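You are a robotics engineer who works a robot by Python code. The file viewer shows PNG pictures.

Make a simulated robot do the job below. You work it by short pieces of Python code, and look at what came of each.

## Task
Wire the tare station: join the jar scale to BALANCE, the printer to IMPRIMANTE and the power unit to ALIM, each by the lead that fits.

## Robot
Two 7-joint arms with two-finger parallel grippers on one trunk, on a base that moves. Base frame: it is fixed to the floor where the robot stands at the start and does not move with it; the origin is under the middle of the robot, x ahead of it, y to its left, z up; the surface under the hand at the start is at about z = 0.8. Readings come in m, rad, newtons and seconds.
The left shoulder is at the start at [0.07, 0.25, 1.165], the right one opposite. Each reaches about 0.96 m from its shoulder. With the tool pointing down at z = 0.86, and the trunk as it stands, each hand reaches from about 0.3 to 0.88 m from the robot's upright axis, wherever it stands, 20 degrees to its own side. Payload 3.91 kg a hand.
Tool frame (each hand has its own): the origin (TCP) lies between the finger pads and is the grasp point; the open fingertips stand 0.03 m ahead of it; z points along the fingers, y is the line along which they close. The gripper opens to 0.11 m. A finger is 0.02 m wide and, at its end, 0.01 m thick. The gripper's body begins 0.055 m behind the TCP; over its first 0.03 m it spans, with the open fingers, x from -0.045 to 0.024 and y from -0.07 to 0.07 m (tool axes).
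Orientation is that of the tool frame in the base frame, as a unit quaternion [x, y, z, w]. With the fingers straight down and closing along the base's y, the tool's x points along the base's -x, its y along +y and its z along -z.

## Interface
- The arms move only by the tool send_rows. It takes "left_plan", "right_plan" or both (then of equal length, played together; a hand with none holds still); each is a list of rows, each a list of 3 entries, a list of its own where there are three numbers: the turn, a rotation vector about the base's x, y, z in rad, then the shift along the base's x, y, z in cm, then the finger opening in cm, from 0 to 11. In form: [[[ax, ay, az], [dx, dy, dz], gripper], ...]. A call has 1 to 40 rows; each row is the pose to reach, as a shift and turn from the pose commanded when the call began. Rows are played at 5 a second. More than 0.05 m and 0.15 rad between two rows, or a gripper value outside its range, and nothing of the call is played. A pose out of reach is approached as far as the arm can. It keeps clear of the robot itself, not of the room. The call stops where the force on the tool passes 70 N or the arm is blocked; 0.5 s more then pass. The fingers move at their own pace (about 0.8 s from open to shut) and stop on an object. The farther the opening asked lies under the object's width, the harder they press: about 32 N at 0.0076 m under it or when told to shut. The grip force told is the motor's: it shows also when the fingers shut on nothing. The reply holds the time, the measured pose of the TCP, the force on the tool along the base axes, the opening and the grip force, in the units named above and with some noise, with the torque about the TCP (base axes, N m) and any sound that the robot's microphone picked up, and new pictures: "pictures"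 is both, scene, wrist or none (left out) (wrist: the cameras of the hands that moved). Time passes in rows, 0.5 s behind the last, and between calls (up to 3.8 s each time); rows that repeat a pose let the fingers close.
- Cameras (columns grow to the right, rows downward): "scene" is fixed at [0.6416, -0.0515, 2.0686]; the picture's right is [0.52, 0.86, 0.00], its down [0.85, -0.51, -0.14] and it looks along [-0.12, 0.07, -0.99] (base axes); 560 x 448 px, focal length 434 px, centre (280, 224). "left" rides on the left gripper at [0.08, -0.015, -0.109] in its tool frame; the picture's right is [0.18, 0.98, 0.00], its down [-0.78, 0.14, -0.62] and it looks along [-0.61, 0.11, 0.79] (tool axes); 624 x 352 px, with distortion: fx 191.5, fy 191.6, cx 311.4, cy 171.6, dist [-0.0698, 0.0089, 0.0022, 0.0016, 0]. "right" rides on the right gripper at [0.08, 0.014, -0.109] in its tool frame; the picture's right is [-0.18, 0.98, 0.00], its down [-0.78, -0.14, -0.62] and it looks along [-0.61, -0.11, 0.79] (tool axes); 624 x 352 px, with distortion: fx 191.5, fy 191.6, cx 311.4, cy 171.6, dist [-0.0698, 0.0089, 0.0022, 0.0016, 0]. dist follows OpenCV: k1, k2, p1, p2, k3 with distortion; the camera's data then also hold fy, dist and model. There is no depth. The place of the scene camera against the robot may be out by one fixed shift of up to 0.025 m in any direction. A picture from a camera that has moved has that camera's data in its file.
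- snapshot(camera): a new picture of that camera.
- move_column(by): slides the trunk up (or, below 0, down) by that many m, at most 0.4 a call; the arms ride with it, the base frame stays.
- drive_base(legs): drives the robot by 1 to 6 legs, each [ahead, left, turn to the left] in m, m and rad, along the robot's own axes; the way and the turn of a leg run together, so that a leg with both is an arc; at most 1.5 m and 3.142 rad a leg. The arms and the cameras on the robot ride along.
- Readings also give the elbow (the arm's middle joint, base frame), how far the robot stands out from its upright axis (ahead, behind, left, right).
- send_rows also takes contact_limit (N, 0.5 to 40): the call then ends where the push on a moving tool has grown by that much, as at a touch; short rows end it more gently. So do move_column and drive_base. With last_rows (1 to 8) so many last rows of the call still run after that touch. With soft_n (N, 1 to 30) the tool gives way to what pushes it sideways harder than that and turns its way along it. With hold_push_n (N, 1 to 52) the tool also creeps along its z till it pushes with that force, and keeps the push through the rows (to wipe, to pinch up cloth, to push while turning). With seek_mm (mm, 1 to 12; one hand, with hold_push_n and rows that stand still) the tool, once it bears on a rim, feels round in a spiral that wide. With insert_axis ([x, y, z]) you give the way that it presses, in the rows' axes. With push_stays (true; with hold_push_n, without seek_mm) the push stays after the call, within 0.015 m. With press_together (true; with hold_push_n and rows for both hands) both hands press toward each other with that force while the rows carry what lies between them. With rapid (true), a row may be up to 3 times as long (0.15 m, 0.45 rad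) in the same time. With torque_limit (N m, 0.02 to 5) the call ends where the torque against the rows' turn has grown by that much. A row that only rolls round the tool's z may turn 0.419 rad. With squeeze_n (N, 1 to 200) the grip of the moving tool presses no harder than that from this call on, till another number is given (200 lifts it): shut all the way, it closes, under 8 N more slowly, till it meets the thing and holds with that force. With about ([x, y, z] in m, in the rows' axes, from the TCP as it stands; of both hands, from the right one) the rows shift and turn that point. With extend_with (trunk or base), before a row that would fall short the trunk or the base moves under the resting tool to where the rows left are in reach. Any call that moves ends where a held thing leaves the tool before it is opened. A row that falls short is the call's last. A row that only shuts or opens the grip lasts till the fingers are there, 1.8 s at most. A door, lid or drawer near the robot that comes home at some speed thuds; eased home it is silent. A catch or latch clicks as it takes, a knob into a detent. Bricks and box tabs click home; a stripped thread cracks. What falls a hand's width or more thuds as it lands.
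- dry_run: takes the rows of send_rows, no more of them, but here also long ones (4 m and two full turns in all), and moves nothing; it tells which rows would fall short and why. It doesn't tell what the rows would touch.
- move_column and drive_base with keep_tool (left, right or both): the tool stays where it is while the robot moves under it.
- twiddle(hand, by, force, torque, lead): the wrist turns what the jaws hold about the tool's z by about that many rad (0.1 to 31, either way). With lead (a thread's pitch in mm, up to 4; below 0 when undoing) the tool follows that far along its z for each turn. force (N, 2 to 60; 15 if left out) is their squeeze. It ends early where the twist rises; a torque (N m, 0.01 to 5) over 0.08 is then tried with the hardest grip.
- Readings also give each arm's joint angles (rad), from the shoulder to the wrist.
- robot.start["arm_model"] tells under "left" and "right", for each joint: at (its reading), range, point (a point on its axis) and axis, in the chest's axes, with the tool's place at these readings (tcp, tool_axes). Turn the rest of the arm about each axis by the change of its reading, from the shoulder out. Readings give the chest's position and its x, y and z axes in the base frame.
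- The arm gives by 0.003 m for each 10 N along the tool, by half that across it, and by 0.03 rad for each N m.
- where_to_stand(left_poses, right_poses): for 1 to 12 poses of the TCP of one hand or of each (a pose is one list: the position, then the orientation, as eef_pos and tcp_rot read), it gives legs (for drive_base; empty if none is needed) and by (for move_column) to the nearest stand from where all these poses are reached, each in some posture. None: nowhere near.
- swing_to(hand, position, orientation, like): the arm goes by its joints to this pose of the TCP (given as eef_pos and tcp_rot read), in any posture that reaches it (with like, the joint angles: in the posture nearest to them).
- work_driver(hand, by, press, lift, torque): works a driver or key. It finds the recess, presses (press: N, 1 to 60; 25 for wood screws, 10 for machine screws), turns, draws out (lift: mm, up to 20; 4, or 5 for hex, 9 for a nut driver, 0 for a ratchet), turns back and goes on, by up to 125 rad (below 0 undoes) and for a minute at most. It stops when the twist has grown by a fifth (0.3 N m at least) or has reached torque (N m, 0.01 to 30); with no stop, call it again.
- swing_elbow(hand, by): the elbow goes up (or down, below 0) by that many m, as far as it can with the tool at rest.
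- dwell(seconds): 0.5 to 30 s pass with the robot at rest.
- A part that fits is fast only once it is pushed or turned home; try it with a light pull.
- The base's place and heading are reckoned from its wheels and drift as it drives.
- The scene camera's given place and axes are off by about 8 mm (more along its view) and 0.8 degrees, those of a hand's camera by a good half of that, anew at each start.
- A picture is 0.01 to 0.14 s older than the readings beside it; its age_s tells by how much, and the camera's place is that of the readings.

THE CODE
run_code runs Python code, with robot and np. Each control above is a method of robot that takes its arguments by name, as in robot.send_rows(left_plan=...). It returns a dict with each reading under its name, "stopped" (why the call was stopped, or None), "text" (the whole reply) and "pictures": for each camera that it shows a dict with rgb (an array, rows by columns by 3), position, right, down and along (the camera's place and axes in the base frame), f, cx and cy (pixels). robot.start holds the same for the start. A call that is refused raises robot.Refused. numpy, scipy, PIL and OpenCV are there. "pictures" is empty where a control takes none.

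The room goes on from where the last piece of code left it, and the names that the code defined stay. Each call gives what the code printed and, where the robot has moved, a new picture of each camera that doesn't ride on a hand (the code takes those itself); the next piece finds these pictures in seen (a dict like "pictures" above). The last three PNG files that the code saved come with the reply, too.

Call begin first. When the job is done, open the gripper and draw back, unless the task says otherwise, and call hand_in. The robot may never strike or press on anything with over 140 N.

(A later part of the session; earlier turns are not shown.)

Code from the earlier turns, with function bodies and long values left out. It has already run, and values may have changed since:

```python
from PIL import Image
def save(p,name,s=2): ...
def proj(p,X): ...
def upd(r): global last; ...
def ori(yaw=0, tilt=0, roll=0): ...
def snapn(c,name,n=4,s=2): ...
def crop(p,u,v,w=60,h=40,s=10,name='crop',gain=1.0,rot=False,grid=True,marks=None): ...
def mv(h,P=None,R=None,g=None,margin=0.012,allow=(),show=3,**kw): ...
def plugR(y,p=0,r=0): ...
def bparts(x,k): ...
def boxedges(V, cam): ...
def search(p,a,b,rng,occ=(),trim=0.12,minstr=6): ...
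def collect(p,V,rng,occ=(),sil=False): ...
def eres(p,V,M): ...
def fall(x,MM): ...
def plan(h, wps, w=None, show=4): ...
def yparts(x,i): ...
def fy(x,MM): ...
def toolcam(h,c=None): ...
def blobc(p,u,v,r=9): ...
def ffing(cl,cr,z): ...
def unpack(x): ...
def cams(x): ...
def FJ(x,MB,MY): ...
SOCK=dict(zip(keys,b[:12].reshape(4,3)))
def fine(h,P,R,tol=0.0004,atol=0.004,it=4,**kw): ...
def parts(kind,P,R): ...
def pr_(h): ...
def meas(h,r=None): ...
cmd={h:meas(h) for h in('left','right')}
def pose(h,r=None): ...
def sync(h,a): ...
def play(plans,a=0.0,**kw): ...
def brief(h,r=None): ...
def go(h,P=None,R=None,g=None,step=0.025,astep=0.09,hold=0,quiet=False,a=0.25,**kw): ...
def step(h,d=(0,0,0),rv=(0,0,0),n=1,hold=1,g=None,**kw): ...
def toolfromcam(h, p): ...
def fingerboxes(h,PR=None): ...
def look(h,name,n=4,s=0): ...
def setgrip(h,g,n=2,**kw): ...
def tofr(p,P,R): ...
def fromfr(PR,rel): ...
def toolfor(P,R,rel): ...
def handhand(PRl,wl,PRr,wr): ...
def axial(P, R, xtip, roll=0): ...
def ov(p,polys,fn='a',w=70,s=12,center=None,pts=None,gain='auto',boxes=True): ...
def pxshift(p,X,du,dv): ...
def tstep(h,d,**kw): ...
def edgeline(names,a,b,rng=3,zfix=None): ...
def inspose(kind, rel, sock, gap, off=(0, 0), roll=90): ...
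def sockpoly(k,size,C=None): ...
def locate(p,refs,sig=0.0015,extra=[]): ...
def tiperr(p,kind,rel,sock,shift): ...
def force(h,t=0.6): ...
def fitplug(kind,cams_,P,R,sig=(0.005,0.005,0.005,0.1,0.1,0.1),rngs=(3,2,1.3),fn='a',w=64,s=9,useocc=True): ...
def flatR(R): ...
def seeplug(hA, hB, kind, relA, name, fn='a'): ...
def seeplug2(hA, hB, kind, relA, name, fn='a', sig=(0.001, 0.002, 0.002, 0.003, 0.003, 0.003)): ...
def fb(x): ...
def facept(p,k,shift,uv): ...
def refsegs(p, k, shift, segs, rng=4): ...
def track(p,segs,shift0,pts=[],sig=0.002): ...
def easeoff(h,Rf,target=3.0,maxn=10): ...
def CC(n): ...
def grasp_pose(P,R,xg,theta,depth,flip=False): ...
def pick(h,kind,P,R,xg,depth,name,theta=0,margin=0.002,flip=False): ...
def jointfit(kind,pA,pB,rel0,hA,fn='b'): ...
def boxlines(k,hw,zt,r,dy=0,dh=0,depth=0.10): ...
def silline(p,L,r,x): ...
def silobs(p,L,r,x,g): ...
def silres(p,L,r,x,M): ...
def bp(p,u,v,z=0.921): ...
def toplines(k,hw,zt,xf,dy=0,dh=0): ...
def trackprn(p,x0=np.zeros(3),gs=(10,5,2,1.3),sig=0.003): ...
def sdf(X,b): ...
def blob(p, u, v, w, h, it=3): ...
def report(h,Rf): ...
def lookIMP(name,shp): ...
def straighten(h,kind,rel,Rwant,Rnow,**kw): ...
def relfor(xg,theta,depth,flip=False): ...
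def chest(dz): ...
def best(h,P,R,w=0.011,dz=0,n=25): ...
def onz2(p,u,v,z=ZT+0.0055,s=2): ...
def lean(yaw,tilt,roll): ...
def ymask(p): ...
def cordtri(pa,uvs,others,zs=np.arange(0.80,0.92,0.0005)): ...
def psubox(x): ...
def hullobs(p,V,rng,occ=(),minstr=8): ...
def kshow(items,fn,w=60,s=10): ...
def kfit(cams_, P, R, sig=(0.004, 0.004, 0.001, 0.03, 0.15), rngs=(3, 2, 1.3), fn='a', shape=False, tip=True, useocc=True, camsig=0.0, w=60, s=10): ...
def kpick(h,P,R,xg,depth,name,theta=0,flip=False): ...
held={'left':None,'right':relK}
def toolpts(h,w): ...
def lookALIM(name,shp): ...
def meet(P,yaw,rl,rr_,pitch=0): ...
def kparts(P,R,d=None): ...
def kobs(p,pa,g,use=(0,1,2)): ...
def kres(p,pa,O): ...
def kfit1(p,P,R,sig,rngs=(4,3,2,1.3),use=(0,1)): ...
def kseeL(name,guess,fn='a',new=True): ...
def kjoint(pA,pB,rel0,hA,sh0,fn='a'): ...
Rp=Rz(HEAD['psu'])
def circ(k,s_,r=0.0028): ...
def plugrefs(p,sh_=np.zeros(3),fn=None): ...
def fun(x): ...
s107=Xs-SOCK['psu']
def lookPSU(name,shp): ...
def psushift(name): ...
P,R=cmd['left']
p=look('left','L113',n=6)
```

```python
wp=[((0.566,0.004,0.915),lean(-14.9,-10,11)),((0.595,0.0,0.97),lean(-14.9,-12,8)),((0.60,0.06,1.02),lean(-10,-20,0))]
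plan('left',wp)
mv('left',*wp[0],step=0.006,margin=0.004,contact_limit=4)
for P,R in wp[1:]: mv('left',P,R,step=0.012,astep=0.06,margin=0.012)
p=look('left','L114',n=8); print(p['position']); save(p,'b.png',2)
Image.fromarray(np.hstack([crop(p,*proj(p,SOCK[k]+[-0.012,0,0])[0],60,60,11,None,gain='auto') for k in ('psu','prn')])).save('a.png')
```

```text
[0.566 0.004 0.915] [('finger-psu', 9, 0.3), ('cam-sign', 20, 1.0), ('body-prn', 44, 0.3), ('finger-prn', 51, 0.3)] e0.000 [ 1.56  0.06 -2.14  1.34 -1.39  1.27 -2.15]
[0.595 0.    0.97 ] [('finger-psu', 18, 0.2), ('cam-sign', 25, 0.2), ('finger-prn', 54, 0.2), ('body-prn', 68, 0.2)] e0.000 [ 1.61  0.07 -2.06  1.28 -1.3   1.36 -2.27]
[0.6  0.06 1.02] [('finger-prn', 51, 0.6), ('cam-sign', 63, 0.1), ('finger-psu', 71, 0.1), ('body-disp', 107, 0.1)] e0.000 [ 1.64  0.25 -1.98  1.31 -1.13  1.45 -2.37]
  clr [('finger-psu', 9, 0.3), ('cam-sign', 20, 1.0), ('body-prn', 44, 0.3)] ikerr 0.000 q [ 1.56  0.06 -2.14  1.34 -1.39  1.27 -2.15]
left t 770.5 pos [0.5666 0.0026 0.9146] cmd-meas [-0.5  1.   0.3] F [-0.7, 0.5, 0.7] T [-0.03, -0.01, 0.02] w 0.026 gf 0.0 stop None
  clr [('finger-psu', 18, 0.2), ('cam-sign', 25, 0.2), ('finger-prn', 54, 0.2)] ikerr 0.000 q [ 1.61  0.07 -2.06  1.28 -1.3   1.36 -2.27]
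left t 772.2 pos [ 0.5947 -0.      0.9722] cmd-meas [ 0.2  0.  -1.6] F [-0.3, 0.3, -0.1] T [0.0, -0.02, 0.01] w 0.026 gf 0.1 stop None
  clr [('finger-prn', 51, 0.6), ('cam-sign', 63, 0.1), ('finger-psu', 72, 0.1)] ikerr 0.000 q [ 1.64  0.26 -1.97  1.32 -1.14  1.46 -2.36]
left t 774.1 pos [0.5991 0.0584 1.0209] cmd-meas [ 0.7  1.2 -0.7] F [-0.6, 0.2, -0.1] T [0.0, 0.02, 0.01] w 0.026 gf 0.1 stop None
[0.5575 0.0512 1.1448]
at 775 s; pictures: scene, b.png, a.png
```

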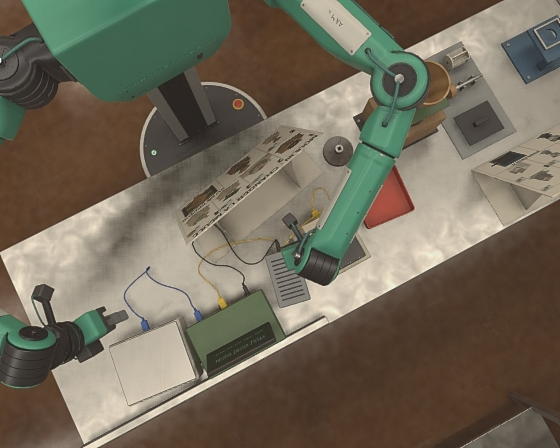

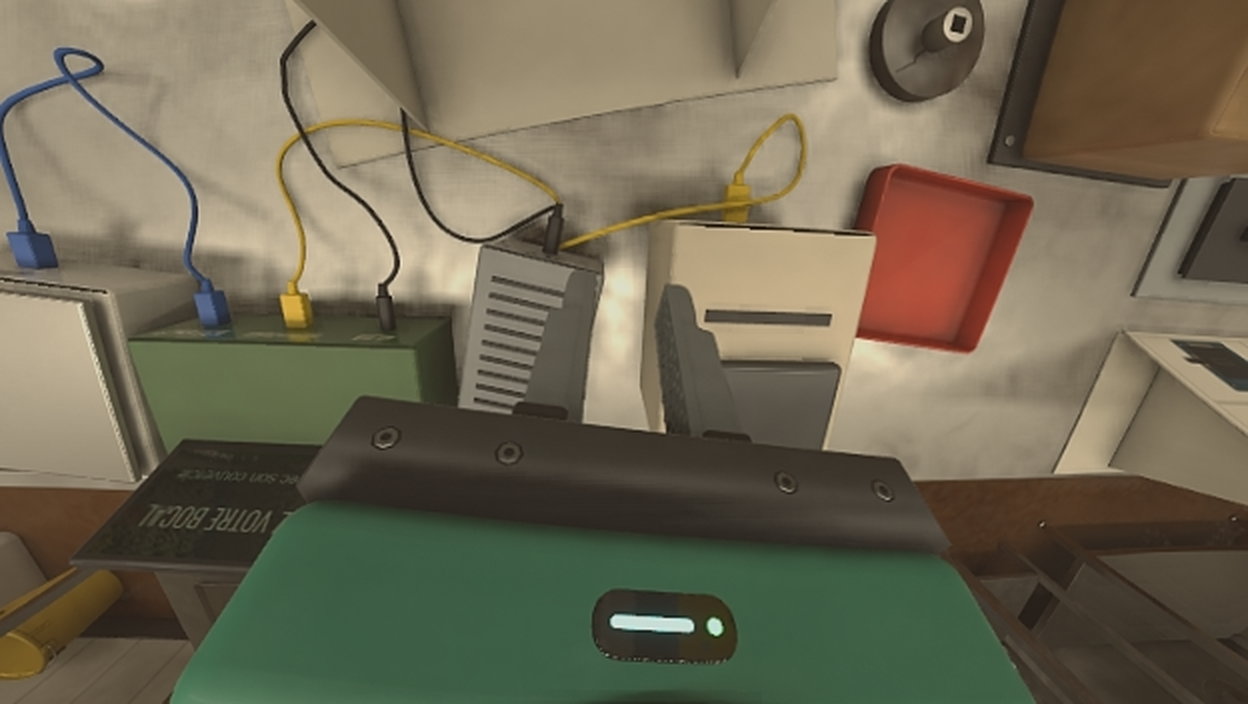

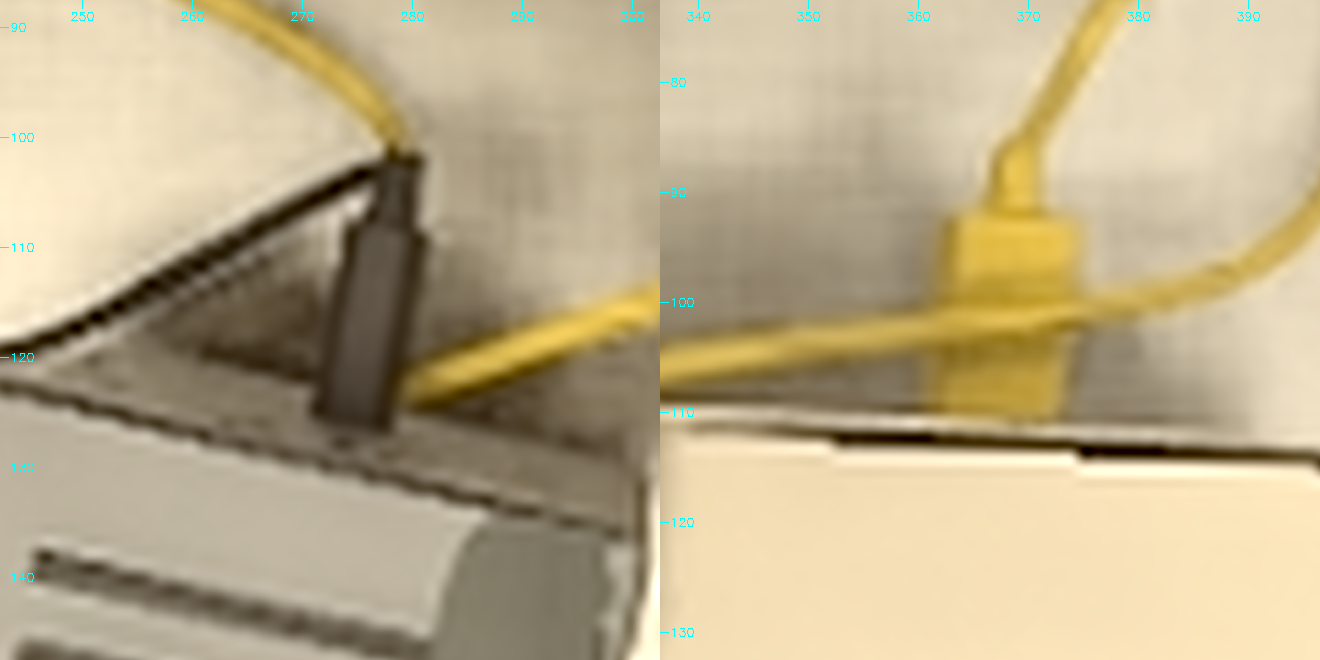

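```python
mv('left',(0.56,0.20,1.22),ori(-5,0),step=0.025,astep=0.09)
wpR=[((0.66,-0.22,1.07),ori(-3.5,-20))]
plan('right',wpR); mv('right',*wpR[0],step=0.02,astep=0.08,margin=0.025)
p=look('right','R115',n=8); print(p['position']); save(p,'c.png',2)
crop(p,*proj(p,SOCK['IMP']+[-0.012,0,0])[0],130,60,11,'a',gain='auto')
mv('right',(0.60,-0.40,1.02),ori(-9,-20),step=0.02,astep=0.08,margin=0.025)
p=look('right','R116',n=8); print(p['position'])
crop(p,*proj(p,SOCK['scale']+[-0.012,0,0])[0],70,60,11,'b',gain='auto')
```

```text
clr [('finger-prn', 72, 0.0), ('finger-psu', 126, 0.0), ('cam-sign', 127, 0.0)] ikerr 0.000 q [ 2.04  0.73 -1.91  1.83 -1.24  1.48 -2.21]
left t 777.0 pos [0.5597 0.1988 1.2213] cmd-meas [ 0.2  0.9 -1. ] F [-0.6, -0.2, 0.2] T [0.01, 0.0, -0.02] w 0.026 gf 0.0 stop None
[ 0.66 -0.22  1.07] [('finger-disp', 63, 1.0), ('body-disp', 106, 1.0), ('finger-sign', 150, 0.6), ('finger-term', 162, 1.0)] e0.000 [ 1.41  0.54 -1.44  1.21  1.66 -1.83  0.75]
  clr [('finger-disp', 63, 1.0), ('body-disp', 106, 1.0), ('finger-sign', 150, 0.6)] ikerr 0.000 q [ 1.41  0.54 -1.44  1.21  1.66 -1.83  0.75]
right t 780.3 pos [ 0.6603 -0.2207  1.0705] cmd-meas [-0.2  0.5 -0.4] F [0.1, 0.5, -1.2] T [-0.03, 0.01, 0.0] w 0.0256 gf 0.0 stop None
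[ 0.6245 -0.2022  1.1955]
  clr [('finger-disp', 63, 0.1), ('body-disp', 80, 0.6), ('finger-scale', 102, 1.0)] ikerr 0.000 q [ 1.31  0.91 -1.43  1.37  1.63 -1.75  0.62]
right t 783.4 pos [ 0.6004 -0.4004  1.0213] cmd-meas [-0.3  0.3 -1. ] F [-0.6, 0.1, -0.2] T [-0.01, 0.04, 0.02] w 0.0256 gf 0.2 stop None
[ 0.5637 -0.3798  1.1447]
at 784 s; pictures: scene, c.png, a.png, b.png
```

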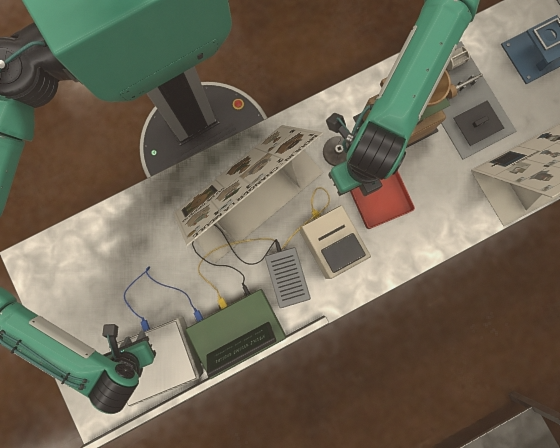

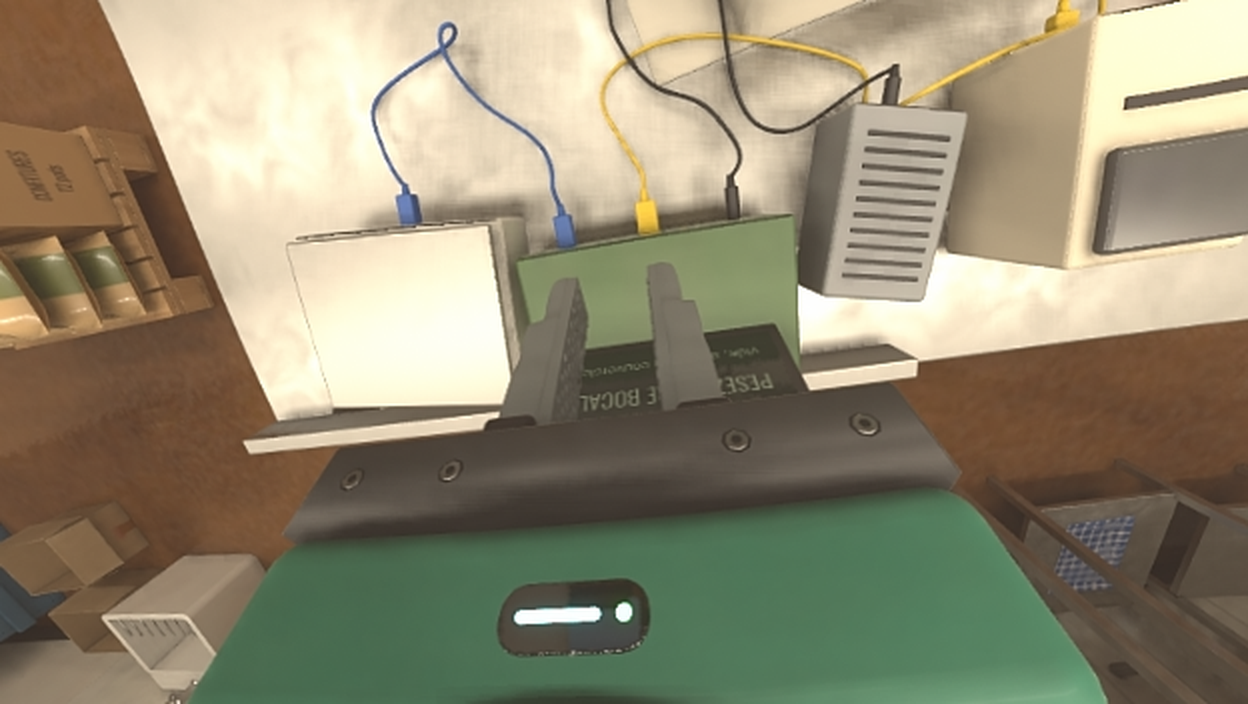

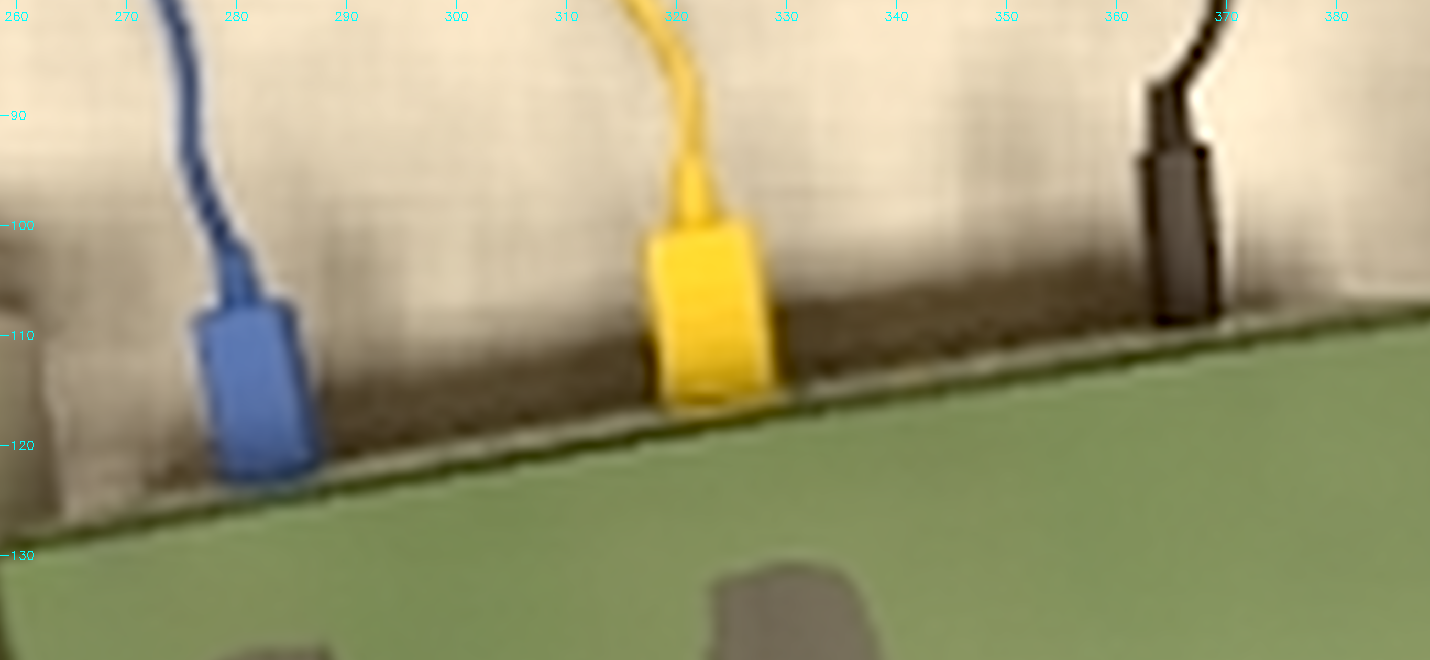

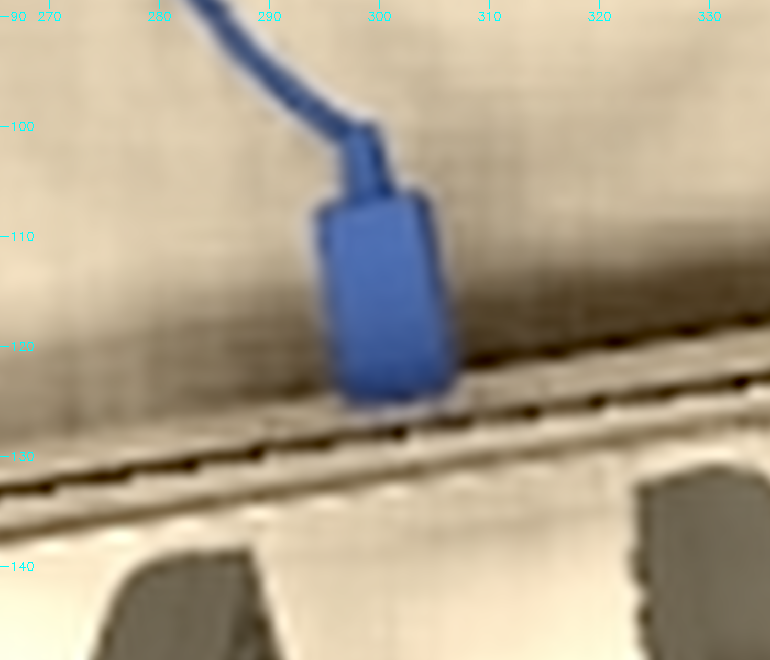

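```python
mv('right',(0.55,-0.45,1.15),ori(0,0),step=0.025,astep=0.09,margin=0.03)
mv('right',(0.40,-0.55,1.25),ori(0,0),g=8,step=0.03,margin=0.03)
mv('left',(0.42,0.42,1.36),ori(0,0),g=8,step=0.03,margin=0.03)
r=upd(robot.dwell(seconds=3)); print(r['text'])
q=snapn('scene','Sfin',6,0)
s0=robot.start['pictures']['scene']
A=np.asarray(s0['rgb']).astype(np.uint8); B=np.asarray(q['rgb']).astype(np.uint8)
Image.fromarray(np.hstack([A,B])).resize((1120*17//10,448*17//10),Image.LANCZOS).save('a.png')
D=np.clip(np.abs(A.astype(float)-B.astype(float)).max(2)*4,0,255).astype(np.uint8); Image.fromarray(D).resize((1120,896)).save('b.png')
```

```text
clr [('body-disp', 103, 0.1), ('finger-scale', 113, 0.1), ('finger-disp', 122, 0.1)] ikerr 0.000 q [ 1.46  1.23 -1.33  1.77  1.56 -1.7   0.53]
right t 785.5 pos [ 0.551  -0.452   1.1519] cmd-meas [-0.8  1.5 -1.4] F [0.2, -0.3, 0.5] T [0.02, -0.02, -0.01] w 0.0256 gf 0.0 stop None
  clr [('finger-disp', 224, 0.1), ('finger-scale', 240, 0.1), ('finger-sign', 244, 0.1)] ikerr 0.000 q [ 1.55  1.63 -1.18  1.95  1.72 -1.92  0.34]
right t 788.1 pos [ 0.3992 -0.5483  1.2492] cmd-meas [ 0.6 -1.3  0.6] F [0.2, 0.8, 0.0] T [-0.01, -0.01, -0.01] w 0.0796 gf 0.0 stop None
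  clr [('finger-sign', 176, 0.0), ('finger-gusset', 236, 0.0), ('finger-funnel', 236, 0.6)] ikerr 0.000 q [ 2.43  1.3  -1.86  1.97 -1.13  1.98 -2.41]
left t 790.8 pos [0.4214 0.4226 1.3593] cmd-meas [-1.  -2.   0.5] F [-0.1, 0.7, -0.2] T [-0.02, -0.01, -0.01] w 0.0797 gf 0.1 stop None
time_s: 793.8
left_eef_pos: [0.4213, 0.4226, 1.3592]
left_tcp_rot: [0.0, 1.0, -0.002, 0.001]
left_wrist_force: [-0.6, 1.2, -0.2]
left_mean force: [0.1, 0.14, -0.05]
left_wrist_torque: [0.02, -0.02, -0.03]
left_width: 0.0797
left_gripper_force: 0.0
left_joint angles: [2.416, 1.309, -1.833, 1.97, -1.138, 1.988, -2.414]
left_elbow: [0.1562, 0.6338, 1.391]
right_eef_pos: [0.3992, -0.5471, 1.2481]
right_tcp_rot: [0.0, 1.0, -0.001, 0.0]
right_wrist_force: [0.3, 0.2, 0.8]
right_mean force: [-0.06, -0.01, 0.05]
right_wrist_torque: [0.0, -0.01, -0.05]
right_width: 0.0796
right_gripper_force: 0.1
right_joint angles: [1.511, 1.634, -1.138, 1.965, 1.721, -1.913, 0.358]
right_elbow: [0.0613, -0.6493, 1.3106]
trunk travel left (down, up): [-0.739, 0.201]
robot x, y, heading: [-0.0027, 0.0015, -0.003]
stands out: [0.478, 0.29, 0.707, 0.718]
chest position: [0.0031, 0.0008, 1.3045]
chest axes: [[1.0, 0.0, -0.0022], [0.0, 1.0, 0.0003], [0.0022, -0.0003, 1.0]]
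stops so far: 1, the hardest at 94 N
at 794 s; pictures: scene, a.png, b.png
```

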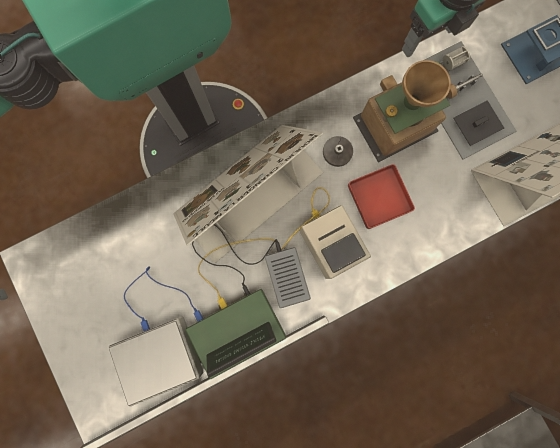

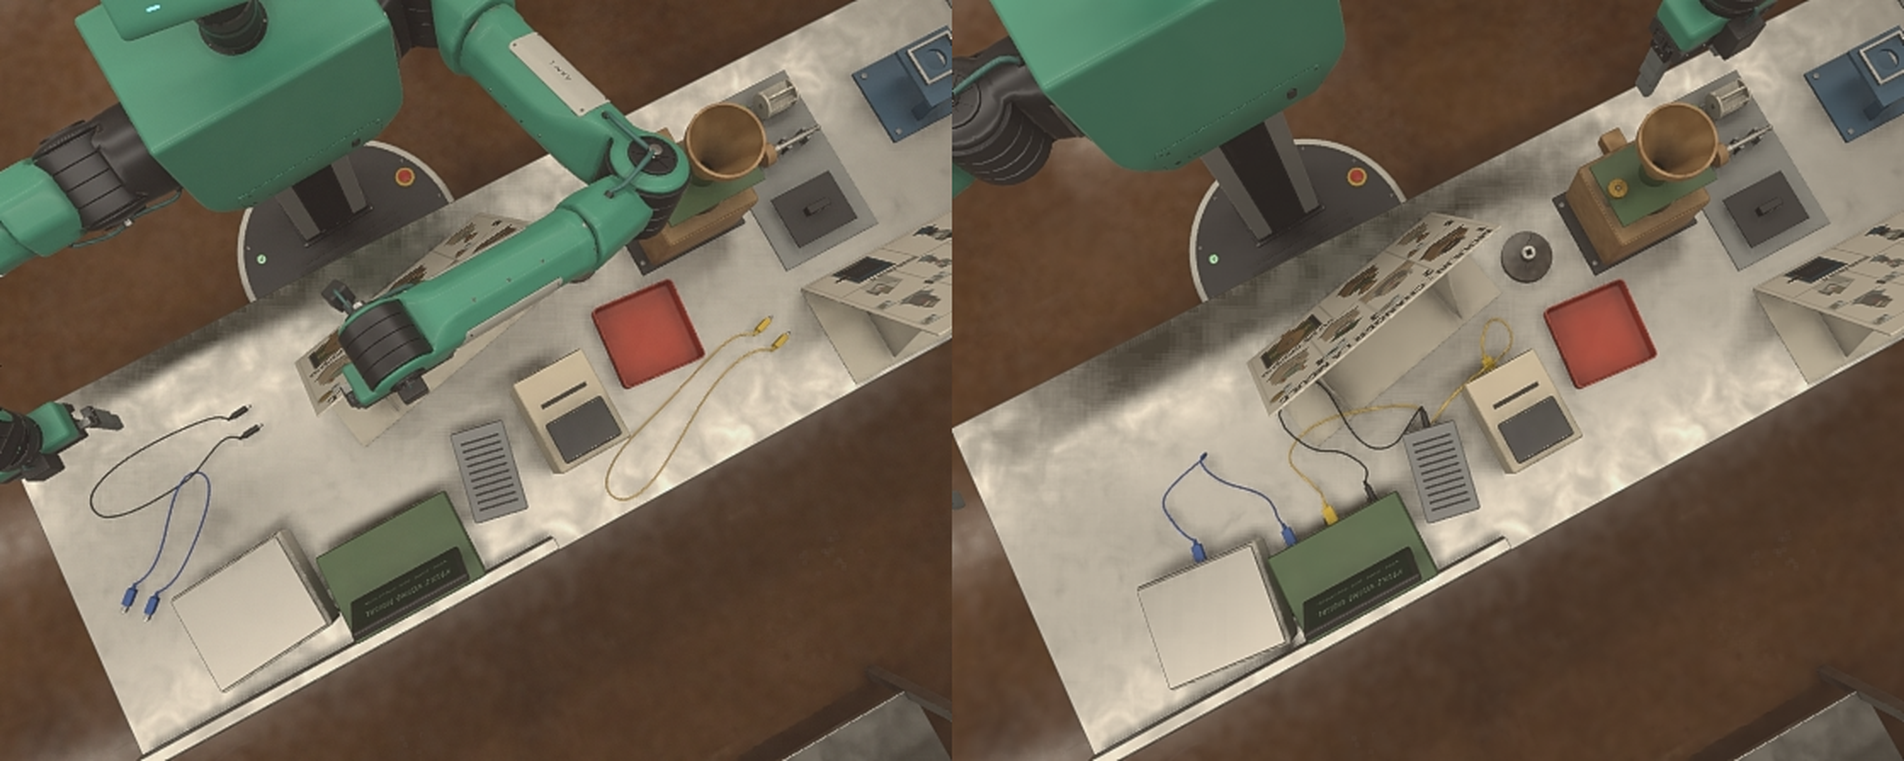

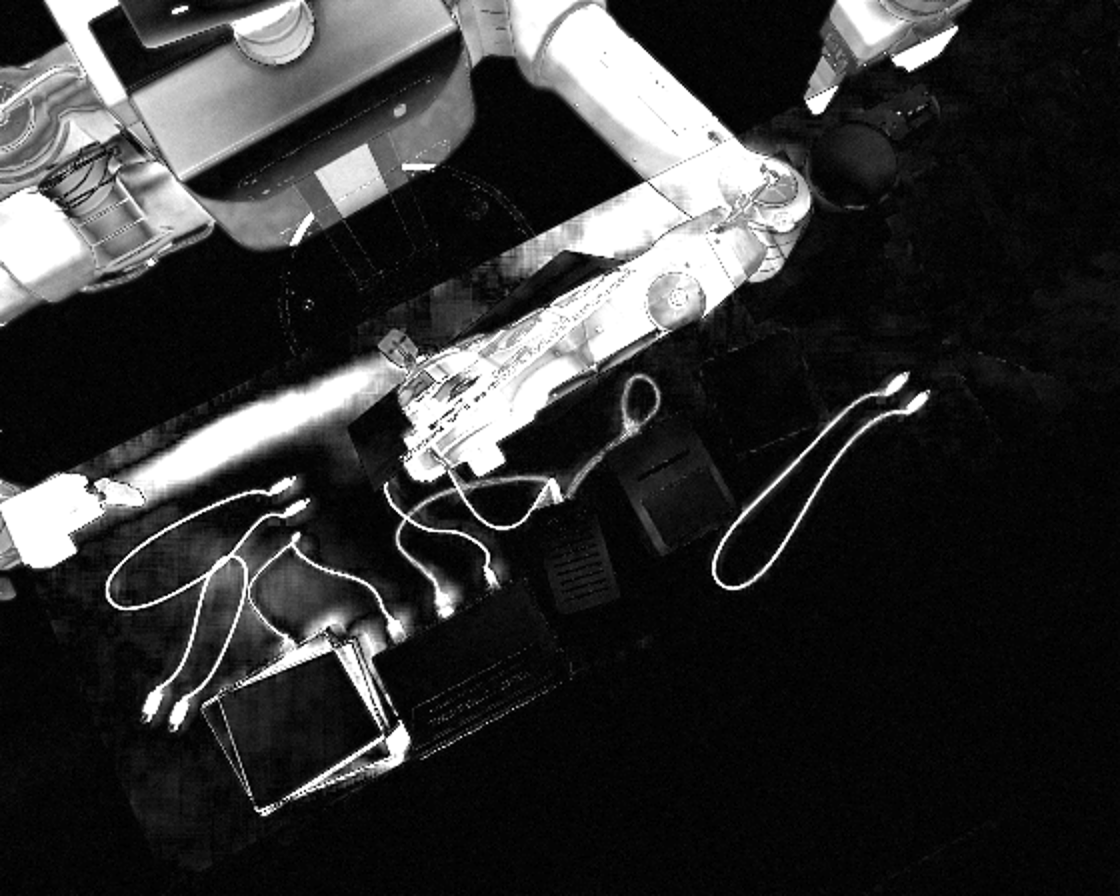

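Request:
hand_in()

```text
Handed in.
```

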